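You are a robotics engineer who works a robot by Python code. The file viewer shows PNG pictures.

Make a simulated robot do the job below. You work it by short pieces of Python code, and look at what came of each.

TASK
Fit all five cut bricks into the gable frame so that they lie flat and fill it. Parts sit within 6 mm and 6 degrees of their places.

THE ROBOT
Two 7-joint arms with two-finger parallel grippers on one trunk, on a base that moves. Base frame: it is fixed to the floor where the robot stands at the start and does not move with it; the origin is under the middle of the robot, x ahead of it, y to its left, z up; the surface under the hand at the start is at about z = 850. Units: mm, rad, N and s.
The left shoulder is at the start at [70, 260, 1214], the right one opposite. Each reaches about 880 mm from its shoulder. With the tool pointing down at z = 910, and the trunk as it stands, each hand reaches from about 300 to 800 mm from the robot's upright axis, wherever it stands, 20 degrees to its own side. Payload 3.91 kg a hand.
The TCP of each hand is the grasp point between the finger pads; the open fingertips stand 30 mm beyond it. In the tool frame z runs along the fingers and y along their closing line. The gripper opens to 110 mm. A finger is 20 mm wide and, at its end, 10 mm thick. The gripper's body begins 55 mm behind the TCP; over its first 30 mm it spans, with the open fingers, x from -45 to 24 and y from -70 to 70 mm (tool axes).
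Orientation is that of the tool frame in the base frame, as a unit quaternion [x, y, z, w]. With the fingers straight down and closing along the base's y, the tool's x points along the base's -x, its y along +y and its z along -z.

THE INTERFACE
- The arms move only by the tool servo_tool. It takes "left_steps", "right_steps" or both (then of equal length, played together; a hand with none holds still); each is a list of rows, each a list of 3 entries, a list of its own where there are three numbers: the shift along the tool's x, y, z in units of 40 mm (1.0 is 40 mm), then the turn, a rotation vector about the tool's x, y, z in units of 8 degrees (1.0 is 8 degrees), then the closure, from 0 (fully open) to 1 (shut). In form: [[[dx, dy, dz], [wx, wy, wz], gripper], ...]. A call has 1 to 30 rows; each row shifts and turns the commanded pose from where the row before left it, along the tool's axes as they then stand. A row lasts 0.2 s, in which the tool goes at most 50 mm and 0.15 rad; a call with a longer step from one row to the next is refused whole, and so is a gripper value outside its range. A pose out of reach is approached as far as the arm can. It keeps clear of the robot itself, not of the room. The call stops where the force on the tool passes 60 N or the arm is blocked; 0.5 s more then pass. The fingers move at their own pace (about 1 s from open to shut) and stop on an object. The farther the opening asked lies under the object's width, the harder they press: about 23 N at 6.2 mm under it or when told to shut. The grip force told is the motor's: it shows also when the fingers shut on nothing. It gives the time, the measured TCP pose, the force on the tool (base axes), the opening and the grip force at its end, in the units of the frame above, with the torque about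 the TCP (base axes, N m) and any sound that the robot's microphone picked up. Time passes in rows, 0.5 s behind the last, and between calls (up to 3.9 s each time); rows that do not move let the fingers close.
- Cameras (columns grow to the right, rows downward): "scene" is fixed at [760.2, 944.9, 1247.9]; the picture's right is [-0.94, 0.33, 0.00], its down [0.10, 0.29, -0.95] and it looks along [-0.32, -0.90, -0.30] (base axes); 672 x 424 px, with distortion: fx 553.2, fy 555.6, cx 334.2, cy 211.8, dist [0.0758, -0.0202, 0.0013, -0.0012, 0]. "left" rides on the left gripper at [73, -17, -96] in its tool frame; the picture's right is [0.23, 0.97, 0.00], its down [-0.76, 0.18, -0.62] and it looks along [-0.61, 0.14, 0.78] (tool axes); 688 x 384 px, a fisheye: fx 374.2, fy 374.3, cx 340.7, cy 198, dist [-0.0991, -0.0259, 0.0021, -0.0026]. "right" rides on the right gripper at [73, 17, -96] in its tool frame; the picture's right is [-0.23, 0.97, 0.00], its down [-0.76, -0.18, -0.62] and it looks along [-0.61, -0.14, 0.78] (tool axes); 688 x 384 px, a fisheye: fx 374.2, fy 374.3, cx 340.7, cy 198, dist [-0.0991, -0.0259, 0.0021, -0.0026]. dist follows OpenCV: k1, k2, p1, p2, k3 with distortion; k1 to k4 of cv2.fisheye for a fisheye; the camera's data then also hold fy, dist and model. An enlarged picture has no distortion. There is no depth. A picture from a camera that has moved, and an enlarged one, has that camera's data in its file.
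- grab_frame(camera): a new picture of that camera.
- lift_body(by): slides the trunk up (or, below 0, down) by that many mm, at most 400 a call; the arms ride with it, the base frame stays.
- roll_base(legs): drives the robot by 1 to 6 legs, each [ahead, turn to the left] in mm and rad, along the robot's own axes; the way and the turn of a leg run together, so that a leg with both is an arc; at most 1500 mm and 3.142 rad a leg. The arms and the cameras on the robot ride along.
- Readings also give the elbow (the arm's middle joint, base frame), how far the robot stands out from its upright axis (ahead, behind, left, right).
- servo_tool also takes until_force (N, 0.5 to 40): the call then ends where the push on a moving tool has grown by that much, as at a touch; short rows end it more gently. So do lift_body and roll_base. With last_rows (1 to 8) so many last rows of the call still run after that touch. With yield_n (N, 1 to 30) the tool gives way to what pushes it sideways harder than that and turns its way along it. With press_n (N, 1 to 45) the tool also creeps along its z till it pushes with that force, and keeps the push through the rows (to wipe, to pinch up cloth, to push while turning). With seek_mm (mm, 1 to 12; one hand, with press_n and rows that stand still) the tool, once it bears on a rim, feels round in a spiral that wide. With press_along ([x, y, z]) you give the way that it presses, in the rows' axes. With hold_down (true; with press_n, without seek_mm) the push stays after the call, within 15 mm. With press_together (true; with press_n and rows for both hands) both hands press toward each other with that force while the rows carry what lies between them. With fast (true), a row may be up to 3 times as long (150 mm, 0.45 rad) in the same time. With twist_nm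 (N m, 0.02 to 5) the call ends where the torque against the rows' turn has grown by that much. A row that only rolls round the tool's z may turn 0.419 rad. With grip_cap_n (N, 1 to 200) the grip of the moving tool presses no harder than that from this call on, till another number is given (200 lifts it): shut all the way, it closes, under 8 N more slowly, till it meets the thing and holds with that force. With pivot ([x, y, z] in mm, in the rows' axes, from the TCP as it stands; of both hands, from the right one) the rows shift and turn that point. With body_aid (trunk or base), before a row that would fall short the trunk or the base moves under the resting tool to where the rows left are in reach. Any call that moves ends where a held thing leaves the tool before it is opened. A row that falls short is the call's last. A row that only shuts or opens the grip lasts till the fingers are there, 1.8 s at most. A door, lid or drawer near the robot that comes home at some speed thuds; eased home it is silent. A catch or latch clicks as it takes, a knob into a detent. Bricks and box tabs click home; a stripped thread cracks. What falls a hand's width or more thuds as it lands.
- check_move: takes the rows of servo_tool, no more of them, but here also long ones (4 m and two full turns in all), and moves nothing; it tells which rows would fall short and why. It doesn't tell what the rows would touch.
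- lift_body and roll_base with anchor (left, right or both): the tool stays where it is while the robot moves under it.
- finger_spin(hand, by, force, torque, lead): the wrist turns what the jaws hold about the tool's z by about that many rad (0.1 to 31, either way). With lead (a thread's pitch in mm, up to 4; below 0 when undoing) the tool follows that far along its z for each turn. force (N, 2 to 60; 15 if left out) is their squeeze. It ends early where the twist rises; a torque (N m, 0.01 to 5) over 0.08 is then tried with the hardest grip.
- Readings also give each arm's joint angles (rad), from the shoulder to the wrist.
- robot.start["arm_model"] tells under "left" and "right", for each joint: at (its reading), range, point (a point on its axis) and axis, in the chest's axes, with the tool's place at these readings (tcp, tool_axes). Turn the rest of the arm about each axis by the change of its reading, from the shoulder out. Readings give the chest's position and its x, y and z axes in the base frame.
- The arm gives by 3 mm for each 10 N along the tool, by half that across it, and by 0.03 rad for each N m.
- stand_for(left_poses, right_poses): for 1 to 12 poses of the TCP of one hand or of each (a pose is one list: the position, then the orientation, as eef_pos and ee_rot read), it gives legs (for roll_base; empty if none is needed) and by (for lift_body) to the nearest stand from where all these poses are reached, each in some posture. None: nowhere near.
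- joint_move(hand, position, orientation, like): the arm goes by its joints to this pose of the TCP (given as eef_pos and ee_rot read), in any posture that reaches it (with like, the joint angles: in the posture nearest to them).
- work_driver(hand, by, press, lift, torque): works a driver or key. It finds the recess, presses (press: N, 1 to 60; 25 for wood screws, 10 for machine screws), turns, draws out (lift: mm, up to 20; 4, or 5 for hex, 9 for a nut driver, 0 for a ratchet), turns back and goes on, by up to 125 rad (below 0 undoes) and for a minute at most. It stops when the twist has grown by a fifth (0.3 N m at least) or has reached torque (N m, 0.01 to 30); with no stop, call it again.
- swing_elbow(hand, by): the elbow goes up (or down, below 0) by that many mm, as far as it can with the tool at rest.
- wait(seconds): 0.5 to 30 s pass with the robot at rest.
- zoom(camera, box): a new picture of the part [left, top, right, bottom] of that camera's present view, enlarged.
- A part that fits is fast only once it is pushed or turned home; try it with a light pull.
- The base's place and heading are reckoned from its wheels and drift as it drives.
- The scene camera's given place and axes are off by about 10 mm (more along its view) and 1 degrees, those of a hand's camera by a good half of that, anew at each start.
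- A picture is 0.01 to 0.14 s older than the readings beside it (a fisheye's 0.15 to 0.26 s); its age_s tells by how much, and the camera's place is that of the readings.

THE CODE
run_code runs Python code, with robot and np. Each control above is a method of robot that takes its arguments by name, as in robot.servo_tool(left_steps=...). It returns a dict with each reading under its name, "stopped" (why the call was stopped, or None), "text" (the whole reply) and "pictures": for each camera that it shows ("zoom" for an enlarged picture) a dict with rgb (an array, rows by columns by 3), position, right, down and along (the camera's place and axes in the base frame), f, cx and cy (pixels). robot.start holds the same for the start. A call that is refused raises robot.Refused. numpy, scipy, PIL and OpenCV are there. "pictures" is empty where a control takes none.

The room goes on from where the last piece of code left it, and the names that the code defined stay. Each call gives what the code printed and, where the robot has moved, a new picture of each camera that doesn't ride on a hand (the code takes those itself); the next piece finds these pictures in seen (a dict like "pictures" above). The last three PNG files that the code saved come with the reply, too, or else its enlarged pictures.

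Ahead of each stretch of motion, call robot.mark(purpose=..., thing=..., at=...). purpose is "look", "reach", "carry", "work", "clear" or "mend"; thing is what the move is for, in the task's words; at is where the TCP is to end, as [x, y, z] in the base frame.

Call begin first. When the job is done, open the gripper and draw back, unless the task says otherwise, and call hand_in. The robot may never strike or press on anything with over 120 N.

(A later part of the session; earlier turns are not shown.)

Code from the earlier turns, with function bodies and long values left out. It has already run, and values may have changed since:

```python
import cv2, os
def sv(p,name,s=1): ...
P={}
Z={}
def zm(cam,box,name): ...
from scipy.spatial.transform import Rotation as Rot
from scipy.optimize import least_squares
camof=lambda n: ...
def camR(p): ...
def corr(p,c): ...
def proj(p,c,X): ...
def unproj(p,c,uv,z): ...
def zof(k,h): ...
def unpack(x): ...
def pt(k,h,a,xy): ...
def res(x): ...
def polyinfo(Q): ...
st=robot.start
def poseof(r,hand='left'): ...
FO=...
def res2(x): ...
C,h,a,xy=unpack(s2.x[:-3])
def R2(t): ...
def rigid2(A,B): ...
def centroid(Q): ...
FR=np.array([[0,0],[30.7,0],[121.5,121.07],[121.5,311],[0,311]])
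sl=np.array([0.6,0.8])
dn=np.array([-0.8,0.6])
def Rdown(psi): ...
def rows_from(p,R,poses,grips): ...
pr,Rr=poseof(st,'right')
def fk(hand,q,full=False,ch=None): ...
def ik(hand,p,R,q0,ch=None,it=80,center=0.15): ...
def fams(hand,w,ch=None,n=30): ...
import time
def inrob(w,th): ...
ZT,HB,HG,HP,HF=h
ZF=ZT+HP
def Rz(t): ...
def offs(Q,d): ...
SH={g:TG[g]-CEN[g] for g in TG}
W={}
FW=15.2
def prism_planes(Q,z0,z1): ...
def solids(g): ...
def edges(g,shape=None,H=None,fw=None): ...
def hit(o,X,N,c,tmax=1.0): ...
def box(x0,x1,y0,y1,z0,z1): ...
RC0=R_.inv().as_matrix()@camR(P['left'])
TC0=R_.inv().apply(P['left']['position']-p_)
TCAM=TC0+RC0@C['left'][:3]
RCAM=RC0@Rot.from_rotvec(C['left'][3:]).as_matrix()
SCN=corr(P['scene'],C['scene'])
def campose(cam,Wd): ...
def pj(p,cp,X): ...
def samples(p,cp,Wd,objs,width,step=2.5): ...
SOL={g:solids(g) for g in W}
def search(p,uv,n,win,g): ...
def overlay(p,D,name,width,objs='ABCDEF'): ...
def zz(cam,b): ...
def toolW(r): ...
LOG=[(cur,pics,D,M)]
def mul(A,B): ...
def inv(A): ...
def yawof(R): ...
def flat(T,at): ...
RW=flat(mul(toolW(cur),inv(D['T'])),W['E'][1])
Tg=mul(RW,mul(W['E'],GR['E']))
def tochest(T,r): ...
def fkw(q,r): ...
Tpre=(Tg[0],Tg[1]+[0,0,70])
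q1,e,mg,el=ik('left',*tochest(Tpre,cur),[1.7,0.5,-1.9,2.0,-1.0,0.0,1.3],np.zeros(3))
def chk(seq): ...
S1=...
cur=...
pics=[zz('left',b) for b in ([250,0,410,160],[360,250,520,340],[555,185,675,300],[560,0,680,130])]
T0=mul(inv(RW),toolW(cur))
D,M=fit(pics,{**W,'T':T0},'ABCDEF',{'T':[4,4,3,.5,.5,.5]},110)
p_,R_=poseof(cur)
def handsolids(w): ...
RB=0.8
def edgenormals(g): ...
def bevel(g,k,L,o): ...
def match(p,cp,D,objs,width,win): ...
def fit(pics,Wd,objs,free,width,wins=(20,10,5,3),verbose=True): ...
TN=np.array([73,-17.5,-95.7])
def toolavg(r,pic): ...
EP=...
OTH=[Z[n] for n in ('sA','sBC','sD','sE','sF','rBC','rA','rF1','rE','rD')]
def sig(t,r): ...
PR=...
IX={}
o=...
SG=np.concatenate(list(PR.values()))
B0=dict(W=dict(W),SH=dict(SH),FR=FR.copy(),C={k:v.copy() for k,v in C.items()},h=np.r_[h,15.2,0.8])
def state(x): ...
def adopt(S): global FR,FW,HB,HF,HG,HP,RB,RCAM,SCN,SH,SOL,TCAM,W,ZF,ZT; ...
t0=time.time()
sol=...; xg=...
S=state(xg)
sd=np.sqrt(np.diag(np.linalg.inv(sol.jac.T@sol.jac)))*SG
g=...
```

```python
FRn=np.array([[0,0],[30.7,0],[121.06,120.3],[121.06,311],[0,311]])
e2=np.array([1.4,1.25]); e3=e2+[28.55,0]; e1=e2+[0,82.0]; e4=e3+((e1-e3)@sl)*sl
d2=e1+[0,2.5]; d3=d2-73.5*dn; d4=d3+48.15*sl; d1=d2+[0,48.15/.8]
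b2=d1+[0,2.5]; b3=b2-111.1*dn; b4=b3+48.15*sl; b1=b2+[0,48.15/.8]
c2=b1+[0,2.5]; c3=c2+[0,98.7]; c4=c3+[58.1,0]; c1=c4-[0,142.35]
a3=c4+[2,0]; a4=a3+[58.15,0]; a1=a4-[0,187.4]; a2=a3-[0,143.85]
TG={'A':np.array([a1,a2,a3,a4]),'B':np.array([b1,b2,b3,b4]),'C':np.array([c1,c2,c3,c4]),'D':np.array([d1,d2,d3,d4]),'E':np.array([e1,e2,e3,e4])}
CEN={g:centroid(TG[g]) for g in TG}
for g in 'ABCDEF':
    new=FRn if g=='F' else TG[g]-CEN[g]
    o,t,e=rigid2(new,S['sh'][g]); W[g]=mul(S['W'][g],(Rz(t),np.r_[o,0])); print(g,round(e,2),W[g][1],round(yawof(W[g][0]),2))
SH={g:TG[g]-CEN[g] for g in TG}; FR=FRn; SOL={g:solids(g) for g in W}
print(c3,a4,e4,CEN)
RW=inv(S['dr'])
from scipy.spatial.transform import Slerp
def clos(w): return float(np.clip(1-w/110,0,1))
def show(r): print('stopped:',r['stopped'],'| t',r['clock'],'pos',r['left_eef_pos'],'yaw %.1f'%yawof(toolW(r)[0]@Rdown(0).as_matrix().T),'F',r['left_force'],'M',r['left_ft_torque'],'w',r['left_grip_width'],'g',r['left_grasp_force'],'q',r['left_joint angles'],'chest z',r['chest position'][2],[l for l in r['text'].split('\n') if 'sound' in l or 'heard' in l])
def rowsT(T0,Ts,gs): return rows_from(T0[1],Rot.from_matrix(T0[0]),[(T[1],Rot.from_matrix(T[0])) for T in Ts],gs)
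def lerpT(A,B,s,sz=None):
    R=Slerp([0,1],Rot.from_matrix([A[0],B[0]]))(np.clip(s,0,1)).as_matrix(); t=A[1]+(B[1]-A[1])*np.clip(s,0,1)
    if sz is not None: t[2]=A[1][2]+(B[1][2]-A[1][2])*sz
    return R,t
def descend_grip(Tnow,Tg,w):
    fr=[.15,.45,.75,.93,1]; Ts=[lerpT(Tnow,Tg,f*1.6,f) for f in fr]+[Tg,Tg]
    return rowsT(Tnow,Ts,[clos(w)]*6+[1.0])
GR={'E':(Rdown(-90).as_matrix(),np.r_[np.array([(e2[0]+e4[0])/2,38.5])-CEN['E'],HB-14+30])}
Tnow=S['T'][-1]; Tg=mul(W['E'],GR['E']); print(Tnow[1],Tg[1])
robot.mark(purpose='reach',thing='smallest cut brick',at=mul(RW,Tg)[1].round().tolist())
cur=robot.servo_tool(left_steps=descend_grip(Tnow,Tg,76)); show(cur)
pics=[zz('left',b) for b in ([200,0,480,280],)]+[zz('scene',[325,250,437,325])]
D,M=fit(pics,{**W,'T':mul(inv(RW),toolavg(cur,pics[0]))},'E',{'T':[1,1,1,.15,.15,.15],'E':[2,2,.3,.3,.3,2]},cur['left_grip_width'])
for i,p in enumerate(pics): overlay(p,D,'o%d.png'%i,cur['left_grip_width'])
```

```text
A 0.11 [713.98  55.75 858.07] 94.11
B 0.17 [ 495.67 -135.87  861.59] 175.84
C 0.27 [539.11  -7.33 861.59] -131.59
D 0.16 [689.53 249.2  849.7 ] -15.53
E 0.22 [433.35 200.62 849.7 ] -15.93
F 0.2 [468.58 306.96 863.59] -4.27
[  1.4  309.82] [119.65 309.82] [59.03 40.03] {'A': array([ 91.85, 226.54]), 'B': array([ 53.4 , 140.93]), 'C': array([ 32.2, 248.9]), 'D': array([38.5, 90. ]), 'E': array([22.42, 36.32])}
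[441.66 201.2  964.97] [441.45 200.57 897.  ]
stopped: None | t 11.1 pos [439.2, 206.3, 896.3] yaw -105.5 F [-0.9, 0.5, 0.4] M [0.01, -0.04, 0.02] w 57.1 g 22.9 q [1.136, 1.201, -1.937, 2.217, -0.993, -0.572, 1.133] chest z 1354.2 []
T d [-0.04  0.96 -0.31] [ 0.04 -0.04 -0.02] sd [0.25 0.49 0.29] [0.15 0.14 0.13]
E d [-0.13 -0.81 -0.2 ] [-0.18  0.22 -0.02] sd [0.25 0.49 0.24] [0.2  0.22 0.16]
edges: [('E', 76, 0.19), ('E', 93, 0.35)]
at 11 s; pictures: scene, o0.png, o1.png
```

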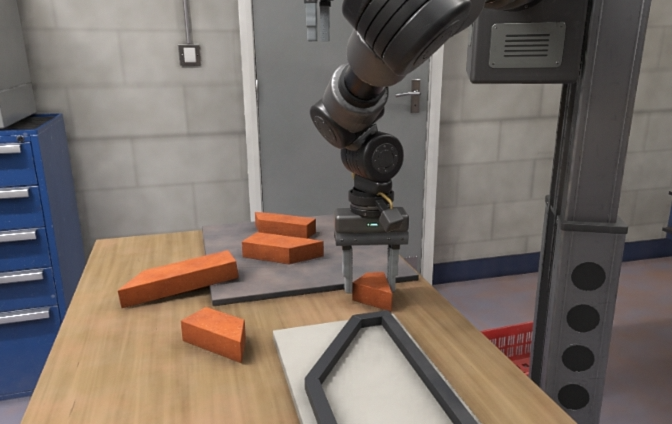

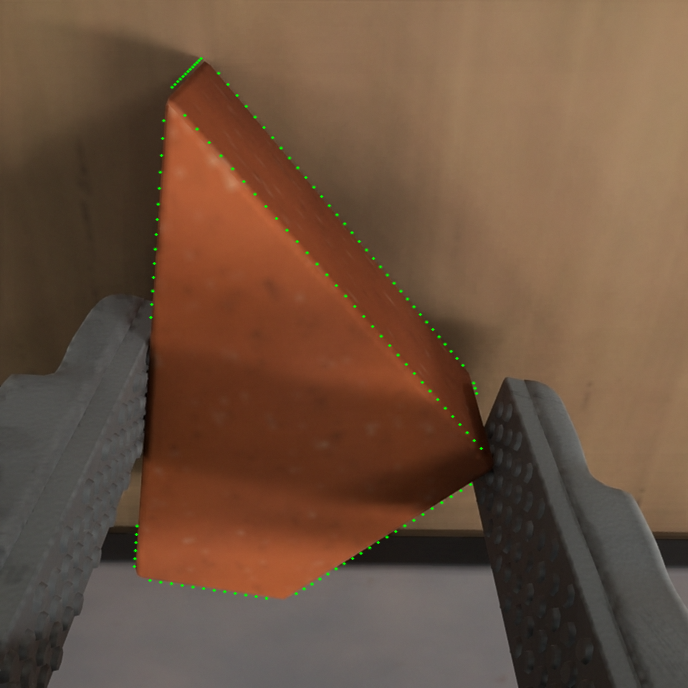

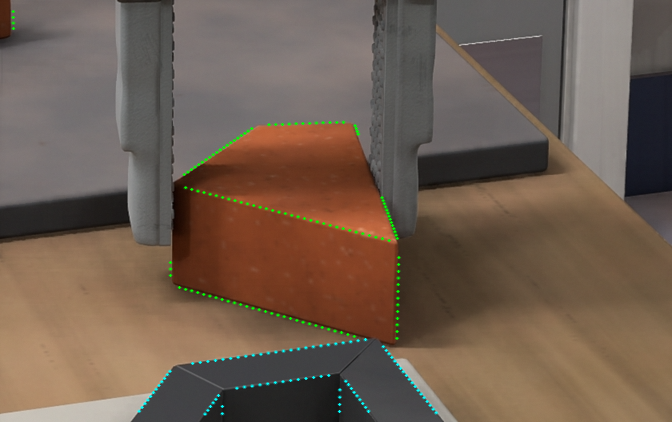

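```python
ss=lambda t:(lambda u:u*u*(3-2*u))(np.clip(t,0,1))
def trap(n,r=3):
    v=np.array([min(1,(i+.6)/r,(n-i-.4)/r) for i in range(n)]); return np.cumsum(v)/v.sum()
def arc(A,B,zc,dyaw=None,lead=2,tail=1,up=4,down=4,vmax=42,wmax=0.14):
    if dyaw is None: dyaw=yawof(B[0]@A[0].T)
    else: dyaw=dyaw+(yawof(B[0]@A[0].T)-dyaw+180)%360-180
    rest=Rot.from_matrix((Rz(np.radians(dyaw))@A[0]).T@B[0]).as_rotvec()
    dist=np.linalg.norm((B[1]-A[1])[:2]); n=4
    while np.diff(np.r_[0,trap(n)]).max()*max(dist/vmax,abs(np.radians(dyaw))/wmax)>1: n+=1
    s_=np.r_[np.zeros(lead),trap(n),np.ones(tail)]; N=len(s_); out=[]
    for i,u in enumerate(s_):
        t=A[1]+(B[1]-A[1])*u
        t[2]=A[1][2]+(zc-A[1][2])*ss((i+1)/up)+(B[1][2]-zc)*ss((i+1-(N-down))/down)
        out.append((Rz(np.radians(dyaw)*u)@A[0]@Rot.from_rotvec(rest*u).as_matrix(),t))
    return out
def gapcheck(T0,Ts,ws,held=None,H=None):
    best={}
    for i,(A,B) in enumerate(zip([T0]+Ts[:-1],Ts)):
        w=np.broadcast_to(ws,len(Ts))[i]/2
        L=np.array([[x,s*y,30] for x in(-10,0,10) for y in (w,w+10) for s in (1,-1)])
        if held:
            E=edges(held)[1::3]; Q=np.concatenate([np.linspace(a_,b_,15) for a_,b_ in E]); L=np.r_[L,Q@H[0].T+H[1]]
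        for u in (.33,.66,1):
            T=lerpT(A,B,u); X=L@T[0].T+T[1]
            for g in W:
                if g==held: continue
                Y=(X-W[g][1])@W[g][0]; d=min((Y@N.T-c).max(1).min() for N,c in SOL[g])
                if d<best.get(g,(40,))[0]: best[g]=(round(float(d),1),i)
    return best
def place(g,dv=0,du=0,dz=0,F=None): return mul(W['F'] if F is None else F,(np.eye(3),np.r_[CEN[g]+[dv,du],dz]))
def inframe(D,g):
    T=mul(inv(D['F']),D[g]); return 'off (v,u,z) %s  rot %s'%(T[1]-np.r_[CEN[g],0],np.degrees(Rot.from_matrix(T[0]).as_rotvec()))
def inhand(H,g):
    T=mul(GR[g],H); return 'in hand vs plan %s %s'%(T[1],np.degrees(Rot.from_matrix(T[0]).as_rotvec()))
H=mul(inv(D['T']),D['E']); print(inhand(H,'E'))
Tnow=D['T']; Th=mul(place('E',1.5,4,HF+7),inv(H)); Ts=arc(Tnow,Th,947,vmax=34)
print(len(Ts),Th[1],gapcheck(Tnow,Ts,57,'E',H))
rows=rowsT(Tnow,Ts,[1]*len(Ts)); ck=robot.check_move(left_steps=rows)['text']; print(ck)
if ck.startswith('every'):
    robot.mark(purpose='carry',thing='smallest cut brick',at=mul(RW,mul(place('E'),inv(H)))[1].round().tolist())
    cur=robot.servo_tool(left_steps=rows); show(cur)
    pics=[zz('left',[180,0,500,300]),zz('scene',[310,255,450,345])]
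    T0=mul(inv(RW),toolavg(cur,pics[0])); print('aim err',T0[1]-Th[1])
    D,M=fit(pics,{**W,'T':T0,'E':mul(T0,H)},'EF',{'T':[2,2,2,.3,.3,.3],'E':[2,2,2,1,1,1]},cur['left_grip_width'])
    H=mul(inv(D['T']),D['E']); print(inhand(H,'E')); print(inframe(D,'E'))
    for i,p in enumerate(pics): overlay(p,D,'o%d.png'%i,cur['left_grip_width'])
```

```text
in hand vs plan [-0.17 -1.25  0.91] [-0.46  0.35  0.25]
11 [503.33 347.83 930.52] {'F': (7.0, 10)}
every row is in reach
stopped: stopped in row 5 (left hand): the held thing left the tool; the commanded pose is now the measured one | t 12.5 pos [454.5, 242.8, 948.5] yaw -102.7 F [0.5, -0.1, -0.2] M [-0.01, 0.02, -0.05] w 0.0 g 18.0 q [1.246, 1.375, -1.876, 2.302, -1.115, -0.454, 1.14] chest z 1353.6 []
aim err [ -47.23 -112.11   18.04]
T d [ 0.1  -2.44  0.14] [-0.06 -0.01 -0.14] sd [0.79 0.4  1.78] [0.3  0.29 0.26]
E d [ 1.57  1.25 -3.99] [-1.6  -0.62 -1.19] sd [1.09 1.78 0.9 ] [0.68 0.82 0.89]
edges: [('E', 8, 2.03), ('F', 16, 0.44), ('E', 27, 0.48), ('F', 202, 0.23)]
in hand vs plan [ 0.36  2.72 -3.21] [-1.82 -0.59 -0.8 ]
off (v,u,z) [ -36.23 -109.16   34.55]  rot [-2.01 -0.8  -9.95]
at 12 s; pictures: scene, o0.png, o1.png
```

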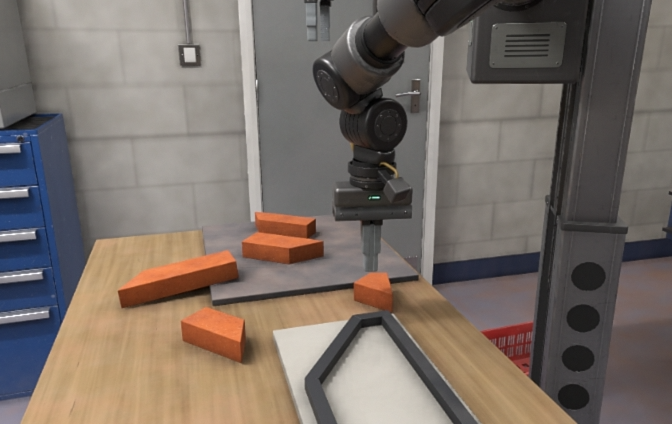

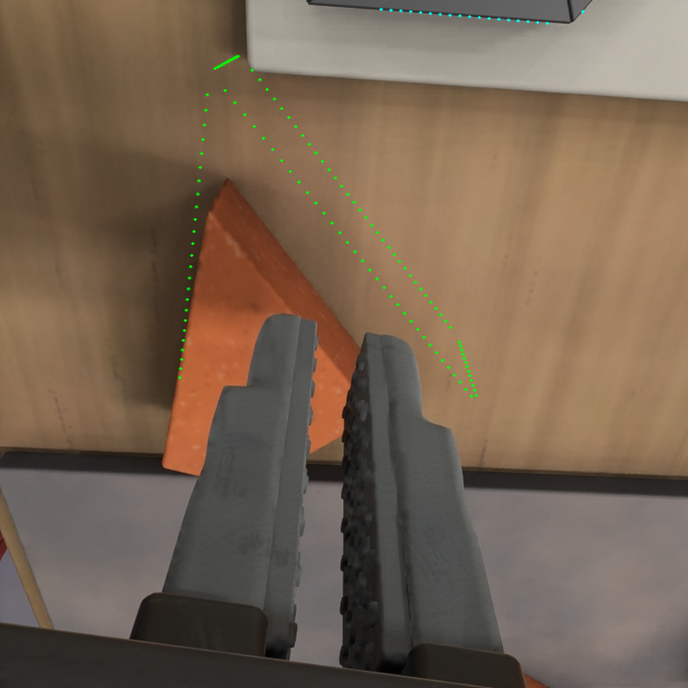

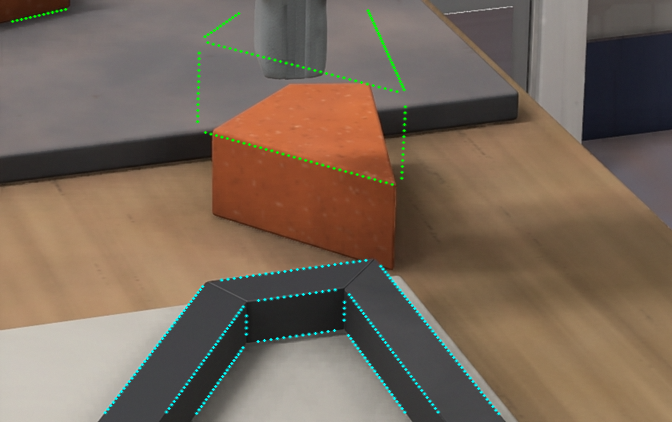

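```python
print(cur['text'])
W0E=W['E']
D,M=fit(pics,{**W,'T':T0},'EF',{'T':[1,1,1,.2,.2,.2],'E':[8,8,.2,.1,.1,8]},4,wins=(30,20,10,5,3))
for i,p in enumerate(pics): overlay(p,D,'o%d.png'%i,4)
sv(zz('scene',[335,205,410,280]),'o2.png')
print(yawof(D['E'][0]),D['E'][1],D['T'][1])
```

```text
clock: 12.5
left_eef_pos: [454.5, 242.8, 948.5]
left_ee_rot: [0.781, 0.625, 0.002, 0.003]
left_force: [0.5, -0.1, -0.2]
left_ft_torque: [-0.01, 0.02, -0.05]
left_grip_width: 0.0
left_grasp_force: 18.0
left_joint angles: [1.246, 1.375, -1.876, 2.302, -1.115, -0.454, 1.14]
left_elbow: [457.3, 458.2, 1315.4]
right_eef_pos: [370.2, -265.1, 1275.9]
right_ee_rot: [0.262, 0.965, -0.001, 0.0]
right_force: [0.4, 0.1, 0.3]
right_ft_torque: [0.0, -0.03, -0.02]
right_grip_width: 110.1
right_grasp_force: 0.1
right_joint angles: [2.192, 0.126, -1.787, 1.813, -1.285, 0.565, -3.011]
right_elbow: [189.2, -433.3, 1570.0]
left joints allow a turn about the tool's z of: [4.014, -1.745]
trunk travel left (down, up): [-864.0, 76.0]
robot x, y, heading: [0.6, 0.3, -0.532]
stands out: [501.0, 284.0, 699.0, 340.0]
chest position: [-0.3, 1.6, 1353.6]
chest axes: [[0.8624, -0.5062, 0.0007], [0.5062, 0.8624, -0.0008], [-0.0002, 0.001, 1.0]]
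stopped in row 5 (left hand): the held thing left the tool; the commanded pose is now the measured one
T d [-0.51 -2.32 -0.23] [-0.07 -0.02 -0.22] sd [0.31 0.25 0.88] [0.19 0.18 0.17]
E d [-1.86  2.61 -0.17] [-0.03  0.03 -2.93] sd [0.17 0.28 0.15] [0.1  0.1  0.21]
edges: [('E', 48, 0.22), ('F', 17, 0.47), ('E', 119, 0.22), ('F', 201, 0.23)]
-18.85548753897626 [431.49 203.23 849.53] [455.59 233.41 948.33]
at 12 s; pictures: o0.png, o1.png, o2.png
```

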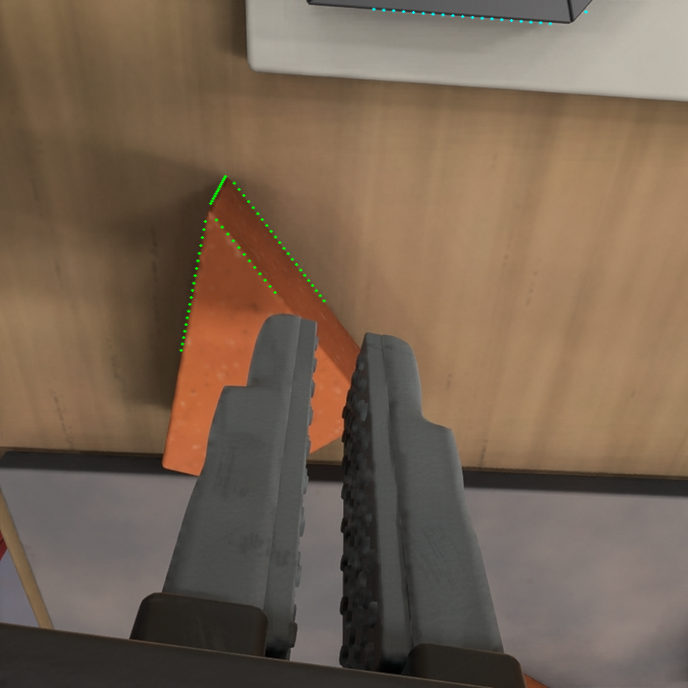

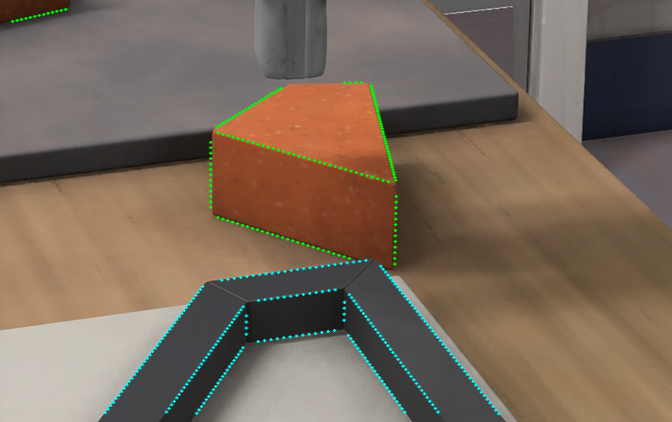

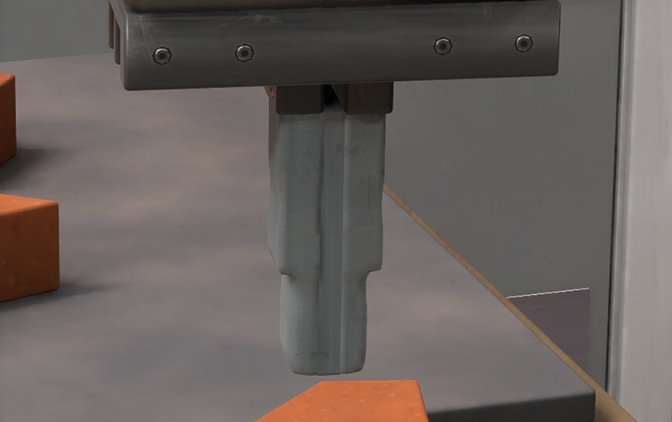

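```python
W['E']=(Rz(np.radians(yawof(D['E'][0]))),np.r_[D['E'][1][:2],ZT])
GR['E']=(Rdown(-90).as_matrix(),np.r_[np.array([(e2[0]+e4[0])/2,39.5])-CEN['E'],HB-16.3+30])
Tnow=D['T']; Tg=mul(W['E'],GR['E'])
Ts=[lerpT(Tnow,Tg,u,z) for u,z in zip([.1,.3,.55,.8,.95,1,1,1,1,1,1],[0,.02,.06,.14,.28,.5,.75,.93,1,1,1])]
robot.mark(purpose='mend',thing='smallest cut brick',at=mul(RW,Tg)[1].round().tolist())
cur=robot.servo_tool(left_steps=rowsT(Tnow,Ts,[clos(76)]*10+[1.0])); show(cur)
def look(boxes,sbox=None):
    pics=[zz('left',b) for b in boxes]+([zz('scene',sbox)] if sbox is not None else [])
    return pics,mul(inv(RW),toolavg(cur,pics[0]))
def ovs(pics,D):
    for i,p in enumerate(pics): overlay(p,D,'o%d.png'%i,cur['left_grip_width'])
pics,T0=look([[200,0,480,280]],[325,250,437,325])
D,M=fit(pics,{**W,'T':T0},'EF',{'T':[1.5,1.5,1,.15,.15,.2],'E':[2,2,.3,.3,.3,2]},cur['left_grip_width'])
H=mul(inv(D['T']),D['E']); print(inhand(H,'E')); ovs(pics,D)
```

```text
stopped: None | t 15.7 pos [438.2, 211.4, 894.6] yaw -108.1 F [-0.5, 0.2, 0.5] M [-0.02, -0.03, -0.01] w 57.0 g 23.0 q [1.096, 1.222, -1.895, 2.211, -0.993, -0.569, 1.061] chest z 1355.0 []
T d [-0.43  1.16 -0.71] [ 0.02 -0.03 -0.04] sd [0.27 0.53 0.3 ] [0.15 0.14 0.17]
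E d [ 0.03  0.22 -0.08] [-0.1   0.17 -0.01] sd [0.27 0.53 0.25] [0.21 0.21 0.19]
edges: [('E', 73, 0.16), ('E', 86, 0.26), ('F', 73, 0.28)]
in hand vs plan [-0.07 -2.73 -0.15] [-0.25  0.06 -0.14]
at 16 s; pictures: scene, o0.png, o1.png
```

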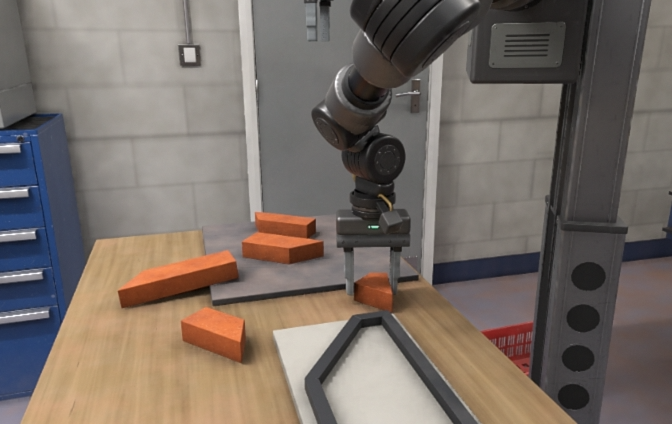

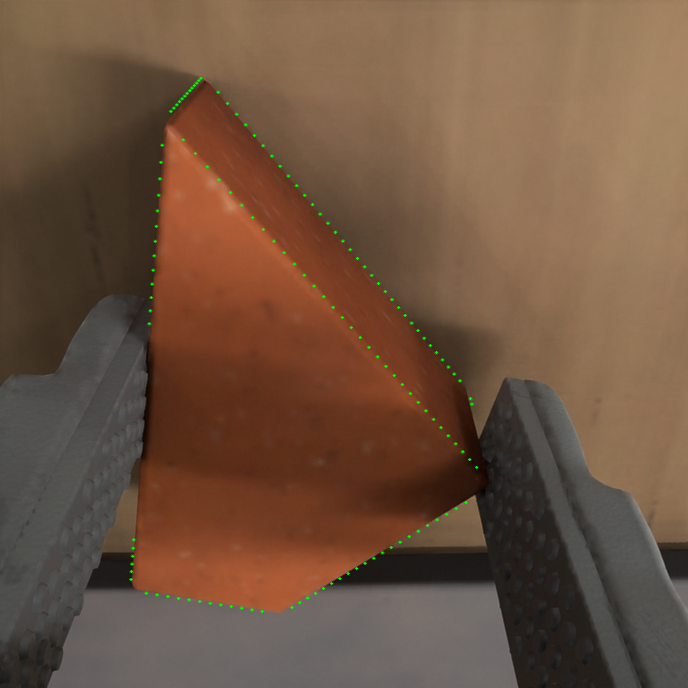

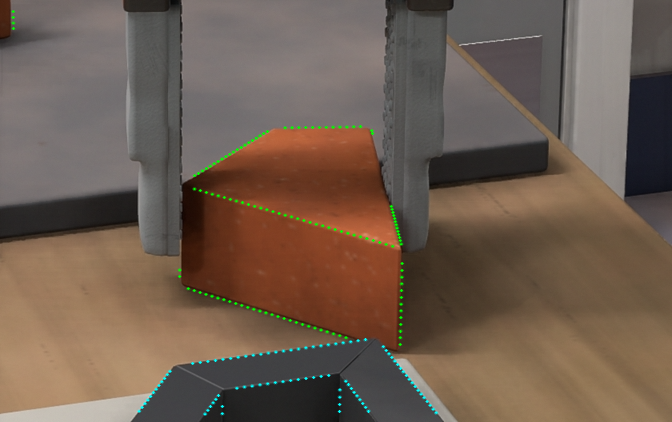

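```python
Tnow=D['T']; Ts=[(Tnow[0],Tnow[1]+[0,0,z]) for z in (2,5,8,8,8)]
robot.mark(purpose='carry',thing='smallest cut brick',at=mul(RW,mul(place('E'),inv(H)))[1].round().tolist())
cur=robot.servo_tool(left_steps=rowsT(Tnow,Ts,[1]*5)); show(cur); print([l for l in cur['text'].split('\n') if 'mean' in l])
pics,T0=look([[200,0,480,280]],[325,250,437,325])
D,M=fit(pics,{**W,'T':T0,'E':mul(T0,H)},'EF',{'T':[1.5,1.5,1,.15,.15,.2],'E':[3,3,5,4,4,3]},cur['left_grip_width'],wins=(30,20,10,5,3))
H=mul(inv(D['T']),D['E']); print(inhand(H,'E'),D['E'][1]); ovs(pics,D)
```

```text
stopped: None | t 16.8 pos [438.6, 209.5, 901.4] yaw -108.1 F [0.0, 1.3, -2.3] M [0.02, -0.02, 0.01] w 57.0 g 23.2 q [1.112, 1.229, -1.888, 2.234, -1.023, -0.562, 1.086] chest z 1355.0 []
['left_mean force: [0.4, -0.49, -0.79]', 'right_mean force: [0.19, -0.66, -0.17]']
T d [-0.73  0.58 -0.68] [ 0.01 -0.01 -0.01] sd [0.47 0.99 0.49] [0.15 0.14 0.17]
E d [-0.72  0.61 -0.68] [-0.21  0.09  0.03] sd [0.46 1.04 0.51] [0.26 0.29 0.19]
edges: [('E', 77, 0.21), ('E', 89, 0.34), ('F', 75, 0.27)]
in hand vs plan [-0.07 -2.71 -0.16] [-0.5   0.09 -0.1 ] [430.79 201.94 856.38]
at 17 s; pictures: scene, o0.png, o1.png
```

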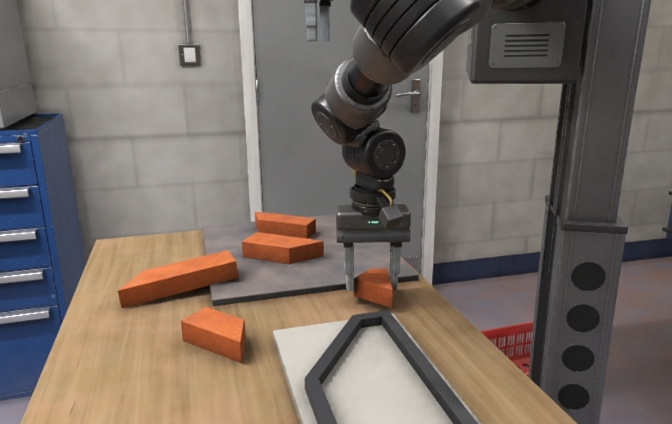

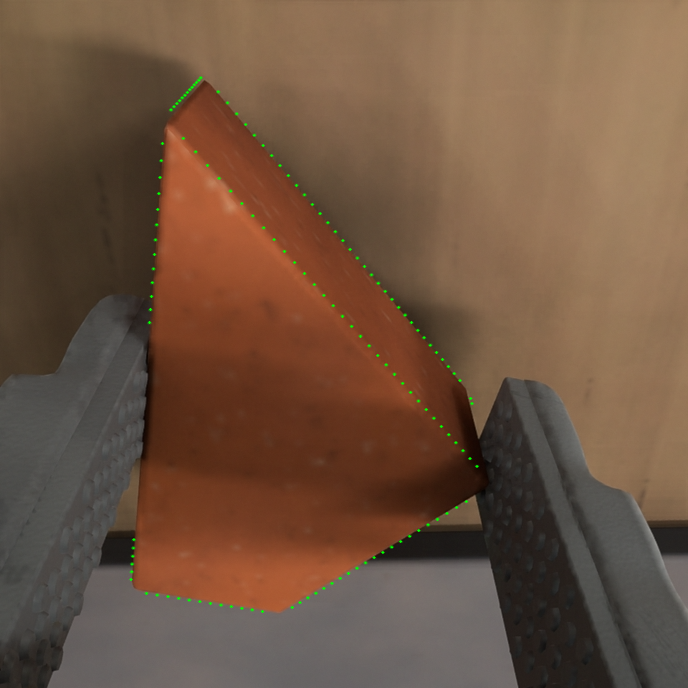

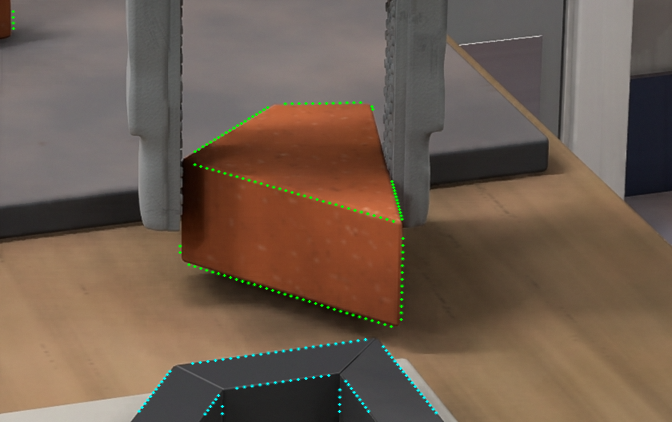

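```python
Tnow=D['T']; Th=mul(place('E',1.5,4,HF+7),inv(H)); Ts=arc(Tnow,Th,937,vmax=22,lead=3,up=6,down=4)
print(len(Ts),Th[1],gapcheck(Tnow,Ts,57,'E',H))
rows=rowsT(Tnow,Ts,[1]*len(Ts)); ck=robot.check_move(left_steps=rows)['text']; print(ck)
if ck.startswith('every'):
    cur=robot.servo_tool(left_steps=rows); show(cur)
    pics,T0=look([[180,0,500,300]],[310,255,450,345]); print('aim err',T0[1]-Th[1])
    D,M=fit(pics,{**W,'T':T0,'E':mul(T0,H)},'EF',{'T':[2,2,2,.3,.3,.3],'E':[2,2,2,1,1,1]},cur['left_grip_width'])
    H=mul(inv(D['T']),D['E']); print(inhand(H,'E')); print(inframe(D,'E')); ovs(pics,D)
```

```text
15 [503.61 350.3  929.27] {'F': (7.0, 14)}
every row is in reach
stopped: None | t 20.1 pos [500.5, 358.4, 930.8] yaw -93.7 F [0.1, 0.2, -1.3] M [0.01, -0.02, -0.03] w 57.0 g 23.2 q [1.121, 1.602, -1.815, 1.998, -0.925, -0.265, 0.775] chest z 1355.0 []
aim err [1.43 0.6  1.29]
T d [-0.14  0.31 -0.35] [ 0.06 -0.09 -0.17] sd [0.25 0.54 0.43] [0.23 0.16 0.14]
E d [-0.14  0.37 -0.51] [ 0.23 -0.03 -0.07] sd [0.27 0.47 0.3 ] [0.22 0.33 0.17]
edges: [('E', 75, 0.13), ('F', 93, 0.07), ('E', 82, 0.21), ('F', 48, 0.2)]
in hand vs plan [-0.13 -2.72 -0.29] [-0.33  0.16  0.01]
off (v,u,z) [ 2.75  5.22 21.22]  rot [ 0.4  -0.09 -0.22]
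at 20 s; pictures: scene, o0.png, o1.png
```

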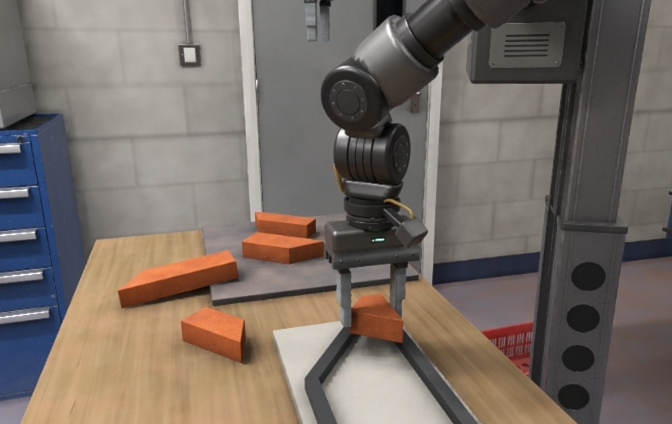

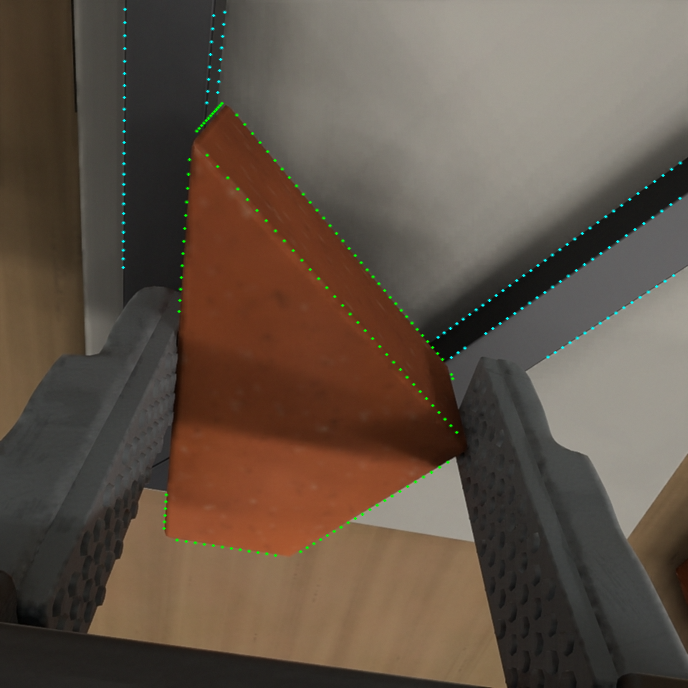

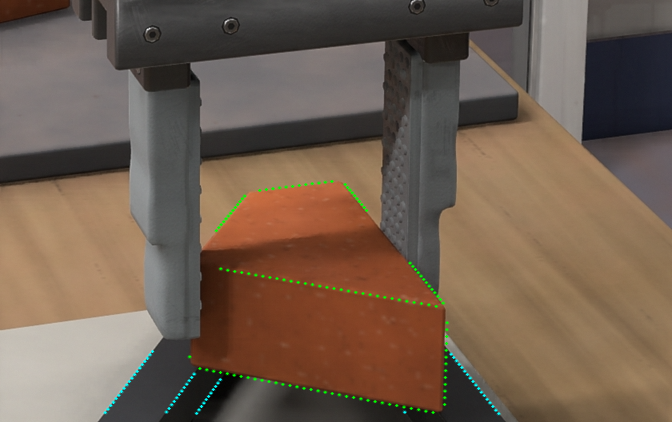

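```python
Tnow=D['T']
def via(g,L): return [mul(place(g,*l),inv(H)) for l in L]
Ts=via('E',[(1.8,4.5,18),(1.2,4,14),(1,3.3,10),(.6,2,6),(.2,.6,3),(0,-.4,1.2),(0,-.5,0.1)])
cur=robot.servo_tool(left_steps=rowsT(Tnow,Ts,[1]*len(Ts)),until_force=5); show(cur)
pics,T0=look([[180,0,500,300]],[310,270,450,360]); print('aim err',T0[1]-Ts[-1][1])
D,M=fit(pics,{**W,'T':T0,'E':mul(T0,H)},'EF',{'T':[2,2,2,.3,.3,.3],'E':[2,2,2,1,1,1]},cur['left_grip_width'])
H=mul(inv(D['T']),D['E']); print(inhand(H,'E')); print(inframe(D,'E')); ovs(pics,D)
```

```text
stopped: None | t 21.8 pos [497.2, 352.0, 909.4] yaw -93.2 F [-1.1, 0.6, -1.6] M [0.02, 0.03, -0.01] w 57.0 g 23.1 q [1.079, 1.56, -1.847, 1.969, -0.846, -0.279, 0.777] chest z 1355.0 []
aim err [ 0.   -1.26  0.89]
T d [-0.19  0.88 -0.22] [ 0.14 -0.19 -0.09] sd [0.27 0.59 0.44] [0.21 0.2  0.13]
E d [-0.04  0.97 -0.24] [ 0.09 -0.2  -0.07] sd [0.29 0.55 0.34] [0.23 0.32 0.17]
edges: [('E', 78, 0.26), ('F', 82, 0.24), ('E', 86, 0.27), ('F', 97, 0.19)]
in hand vs plan [-0.11 -2.75 -0.28] [-0.38  0.15  0.02]
off (v,u,z) [-0.09 -1.    0.79]  rot [-0.09 -0.04  0.33]
at 22 s; pictures: scene, o0.png, o1.png
```

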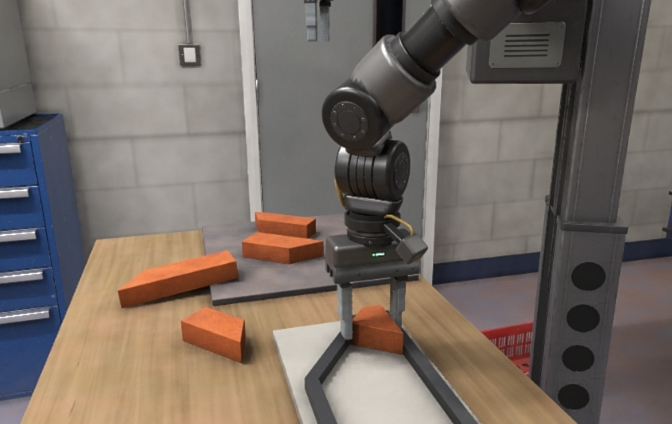

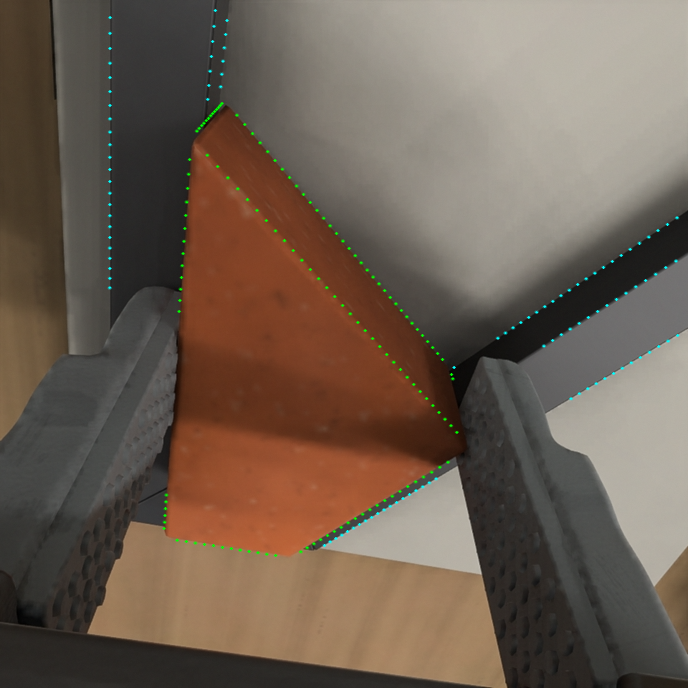

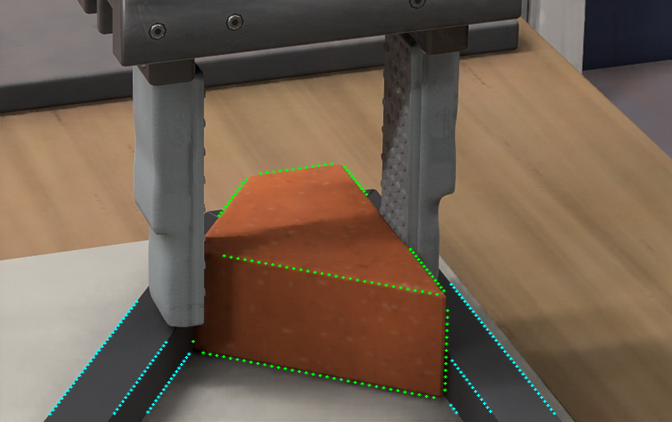

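```python
def release(g,name,w,boxes,sbox,objs,drop=0,prior=(1.5,1.5,1,.5,.5,1.5)):
    global cur,D,pics
    robot.mark(purpose='clear',thing=name,at=cur['left_eef_pos'])
    cur=robot.servo_tool(left_steps=[[[0,0,0],[0,0,0],clos(w)]]); show(cur)
    pics,T0=look(boxes,sbox)
    G=(Rz(np.radians(yawof(D[g][0]))),np.r_[D[g][1][:2],ZF])
    D,M=fit(pics,{**W,'T':D['T'],g:G},objs,{'T':[1,1,1,.2,.2,.2],g:list(prior)},cur['left_grip_width'],wins=(10,5,3))
    print(inframe(D,g)); W[g]=(Rz(np.radians(yawof(D[g][0]))),np.r_[D[g][1][:2],ZF])
def mkgrasp(g,psi,depth):
    n=np.array([-np.sin(np.radians(psi)),np.cos(np.radians(psi))]); d=SH[g]@n
    GR[g]=(Rdown(psi).as_matrix(),np.r_[n*(d.max()+d.min())/2,HB-depth+30]); return d.max()-d.min()
def approach(g,name,w,zc,dyaw=None,hover=50,**kw):
    global cur,Tpre
    Tnow=D['T']; Tg=mul(W[g],GR[g]); Tpre=(Tg[0],Tg[1]+[0,0,hover]); Ts=arc(Tnow,Tpre,zc,dyaw,**kw)
    ws=[cur['left_grip_width']]*3+[w]*(len(Ts)-3)
    gc=gapcheck(Tnow,Ts,ws); rows=rowsT(Tnow,Ts,[clos(x) for x in ws]); ck=robot.check_move(left_steps=rows)['text']; print(len(Ts),gc,ck)
    assert ck.startswith('every') and min([v[0] for v in gc.values()]+[9])>1.5
    robot.mark(purpose='reach',thing=name,at=mul(RW,Tg)[1].round().tolist())
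    cur=robot.servo_tool(left_steps=rows); show(cur)
release('E','smallest cut brick',70,[[180,0,500,300]],[310,270,450,360],'EF')
overlay(pics[0],D,'o2.png',70)
print(mkgrasp('B',-36.87,22))
approach('B','long narrow cut brick',70,975,dyaw=-127,hover=55)
pics,T0=look([[200,0,480,260]],[225,190,345,270]); print('aim err',T0[1]-Tpre[1])
D,M=fit(pics,{**W,'T':T0},'BC',{'T':[2,2,2,.3,.3,.4]},cur['left_grip_width']); ovs(pics,D)
```

```text
stopped: None | t 22.6 pos [497.3, 352.3, 908.6] yaw -93.2 F [0.5, 0.0, -0.8] M [-0.03, 0.04, -0.01] w 70.3 g 0.0 q [1.077, 1.562, -1.848, 1.969, -0.843, -0.279, 0.775] chest z 1355.0 []
T d [-0.39  0.9  -0.75] [ 0.    0.04 -0.04] sd [0.2  0.42 0.32] [0.15 0.15 0.11]
E d [0.06 0.74 0.08] [ 0.06  0.15 -0.12] sd [0.2  0.39 0.24] [0.19 0.26 0.15]
edges: [('E', 109, 0.29), ('F', 90, 0.1), ('E', 102, 0.31), ('F', 95, 0.19)]
off (v,u,z) [-0.09 -0.26  0.08]  rot [0.05 0.16 0.21]
48.15019847085465
22 {'E': (5.4, 0), 'F': (5.1, 0), 'B': (33.0, 21)} every row is in reach
stopped: None | t 27.4 pos [498.2, -127.9, 957.0] yaw 139.9 F [-1.1, -0.4, 0.4] M [-0.03, 0.01, 0.02] w 70.3 g 0.1 q [1.499, 0.314, -1.948, 1.677, -1.173, -0.105, -0.387] chest z 1353.3 []
aim err [-0.68 -0.27  1.39]
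T d [ 0.59 -0.49  0.53] [-0.05 -0.04 -0.26] sd [0.4  0.34 0.2 ] [0.23 0.25 0.08]
edges: [('B', 125, 0.13), ('B', 188, 0.28), ('C', 236, 0.38)]
at 27 s; pictures: scene, o2.png, o0.png, o1.png
```

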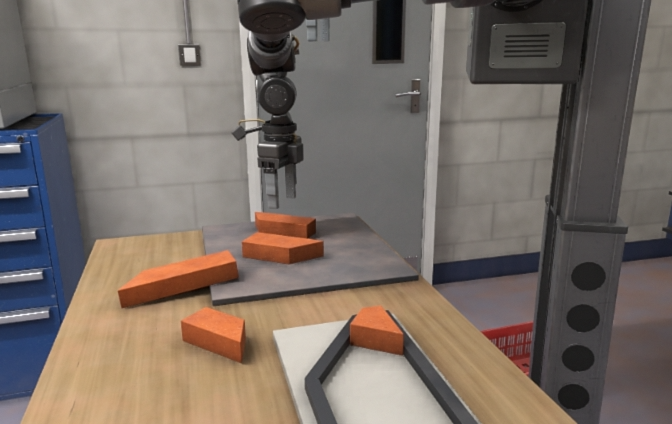

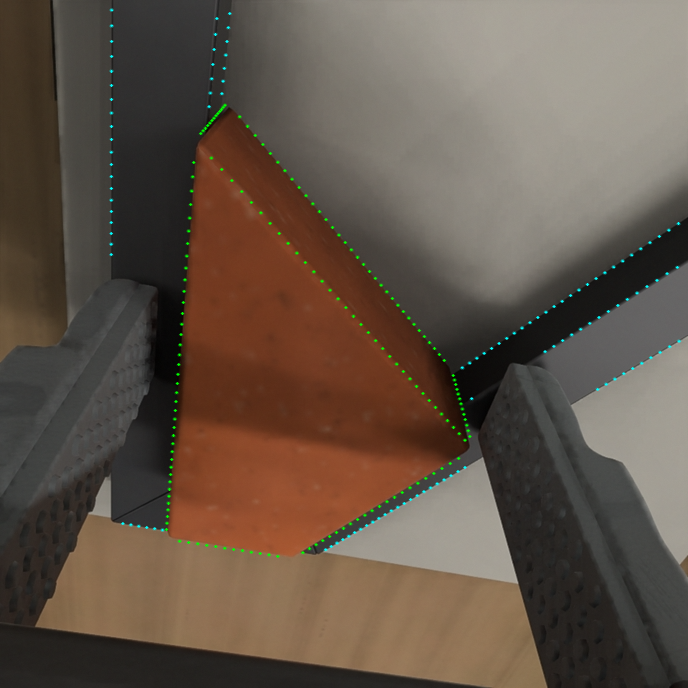

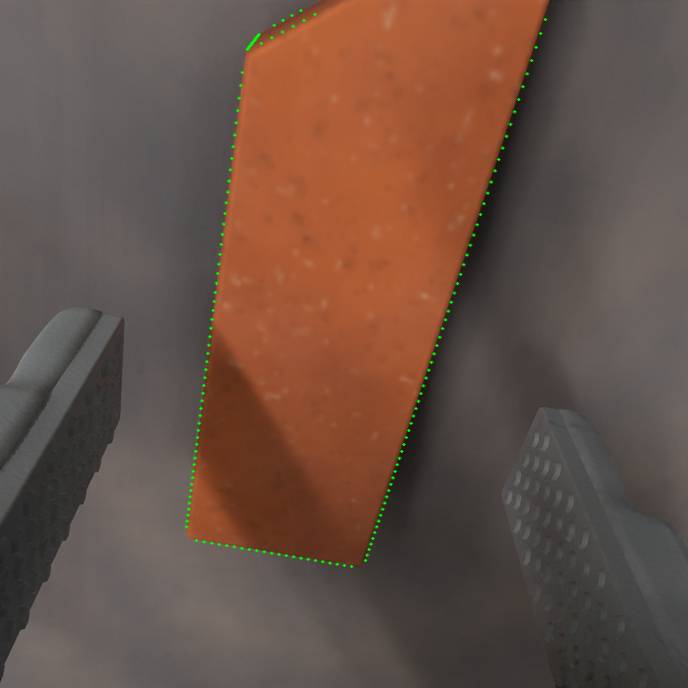

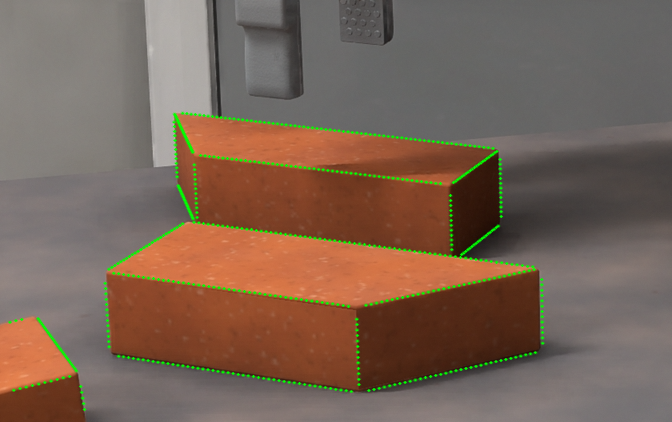

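```python
def grip(g,w,boxes,sbox,objs=None):
    global cur,D,H,pics
    Tg=mul(W[g],GR[g])
    cur=robot.servo_tool(left_steps=descend_grip(D['T'],Tg,w)); show(cur)
    pics,T0=look(boxes,sbox)
    D,M=fit(pics,{**W,'T':T0},objs or g,{'T':[1.5,1.5,1.5,.15,.15,.3],g:[1.5,1.5,.3,.3,.3,1.5]},cur['left_grip_width'])
    H=mul(inv(D['T']),D[g]); print(inhand(H,g))
def carry(g,name,off,zc,dyaw=None,**kw):
    global cur,Th
    Tnow=D['T']; Th=mul(place(g,*off),inv(H)); Ts=arc(Tnow,Th,zc,dyaw,**kw)
    gc=gapcheck(Tnow,Ts,cur['left_grip_width'],g,H); rows=rowsT(Tnow,Ts,[1]*len(Ts)); print(len(Ts),gc)
    ck=robot.check_move(left_steps=rows)['text']; print(ck)
    assert ck.startswith('every') and min([v[0] for v in gc.values()]+[9])>5.5
    robot.mark(purpose='carry',thing=name,at=mul(RW,mul(place(g),inv(H)))[1].round().tolist())
    cur=robot.servo_tool(left_steps=rows); show(cur)
def held(g,boxes,sbox,objs):
    global D,H,pics
    pics,T0=look(boxes,sbox)
    D,M=fit(pics,{**W,'T':T0,g:mul(T0,H)},objs,{'T':[2,2,2,.2,.2,.3],g:[2,2,2,1,1,1]},cur['left_grip_width'])
    H=mul(inv(D['T']),D[g]); print(inhand(H,g)); print(inframe(D,g)); ovs(pics,D)
BX=[[170,0,510,310],[170,0,510,60]]
grip('B',70,BX,[225,190,345,270])
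assert 45<cur['left_grip_width']<49
carry('B','long narrow cut brick',(1.5,5,HF+8),960,dyaw=180,lead=3,tail=2,up=6,down=5,wmax=0.145)
if not cur['stopped']: held('B',BX,[295,290,465,400],'BEF')
```

```text
stopped: None | t 29.8 pos [498.9, -127.4, 900.3] yaw 139.4 F [-0.3, -0.4, -0.1] M [0.15, 0.2, 0.02] w 47.7 g 23.1 q [1.405, 0.279, -2.014, 1.567, -1.082, -0.161, -0.464] chest z 1355.7 []
T d [-0.29  0.14 -0.04] [-0.04 -0.03 -0.27] sd [0.21 0.67 0.27] [0.14 0.13 0.15]
B d [ 0.21  0.18 -0.15] [-0.16  0.16 -0.08] sd [0.2  0.67 0.22] [0.16 0.14 0.14]
edges: [('B', 83, 0.21), ('B', 83, 0.24), ('B', 159, 0.21)]
in hand vs plan [-0.68  0.57 -0.58] [ 0.14 -0.41  0.36]
30 {'C': (27.1, 6), 'A': (36.2, 12), 'E': (24.0, 25), 'F': (8.0, 29)}
every row is in reach
stopped: None | t 36.7 pos [524.8, 453.5, 925.9] yaw -40.6 F [0.3, -0.3, -2.6] M [-0.01, 0.02, -0.01] w 47.7 g 22.7 q [1.386, 1.698, -2.079, 1.717, -0.892, -0.07, 1.382] chest z 1355.4 []
T d [ 2.12  1.43 -1.21] [ 0.03 -0.   -0.22] sd [0.16 0.33 0.21] [0.14 0.16 0.06]
B d [ 1.81  1.13 -0.59] [-0.46  0.44 -0.1 ] sd [0.11 0.29 0.19] [0.21 0.17 0.1 ]
edges: [('B', 80, 0.52), ('E', 14, 0.26), ('F', 68, 0.37), ('B', 49, 0.44), ('E', 14, 0.25), ('F', 90, 0.45), ('B', 135, 0.36), ('E', 4, 0.13), ('F', 64, 0.1)]
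in hand vs plan [-0.98  0.23  0.04] [-0.38 -0.01  0.48]
off (v,u,z) [-1.56  5.17 22.86]  rot [-0.12  0.54  0.17]
at 37 s; pictures: scene, o0.png, o1.png, o2.png
```

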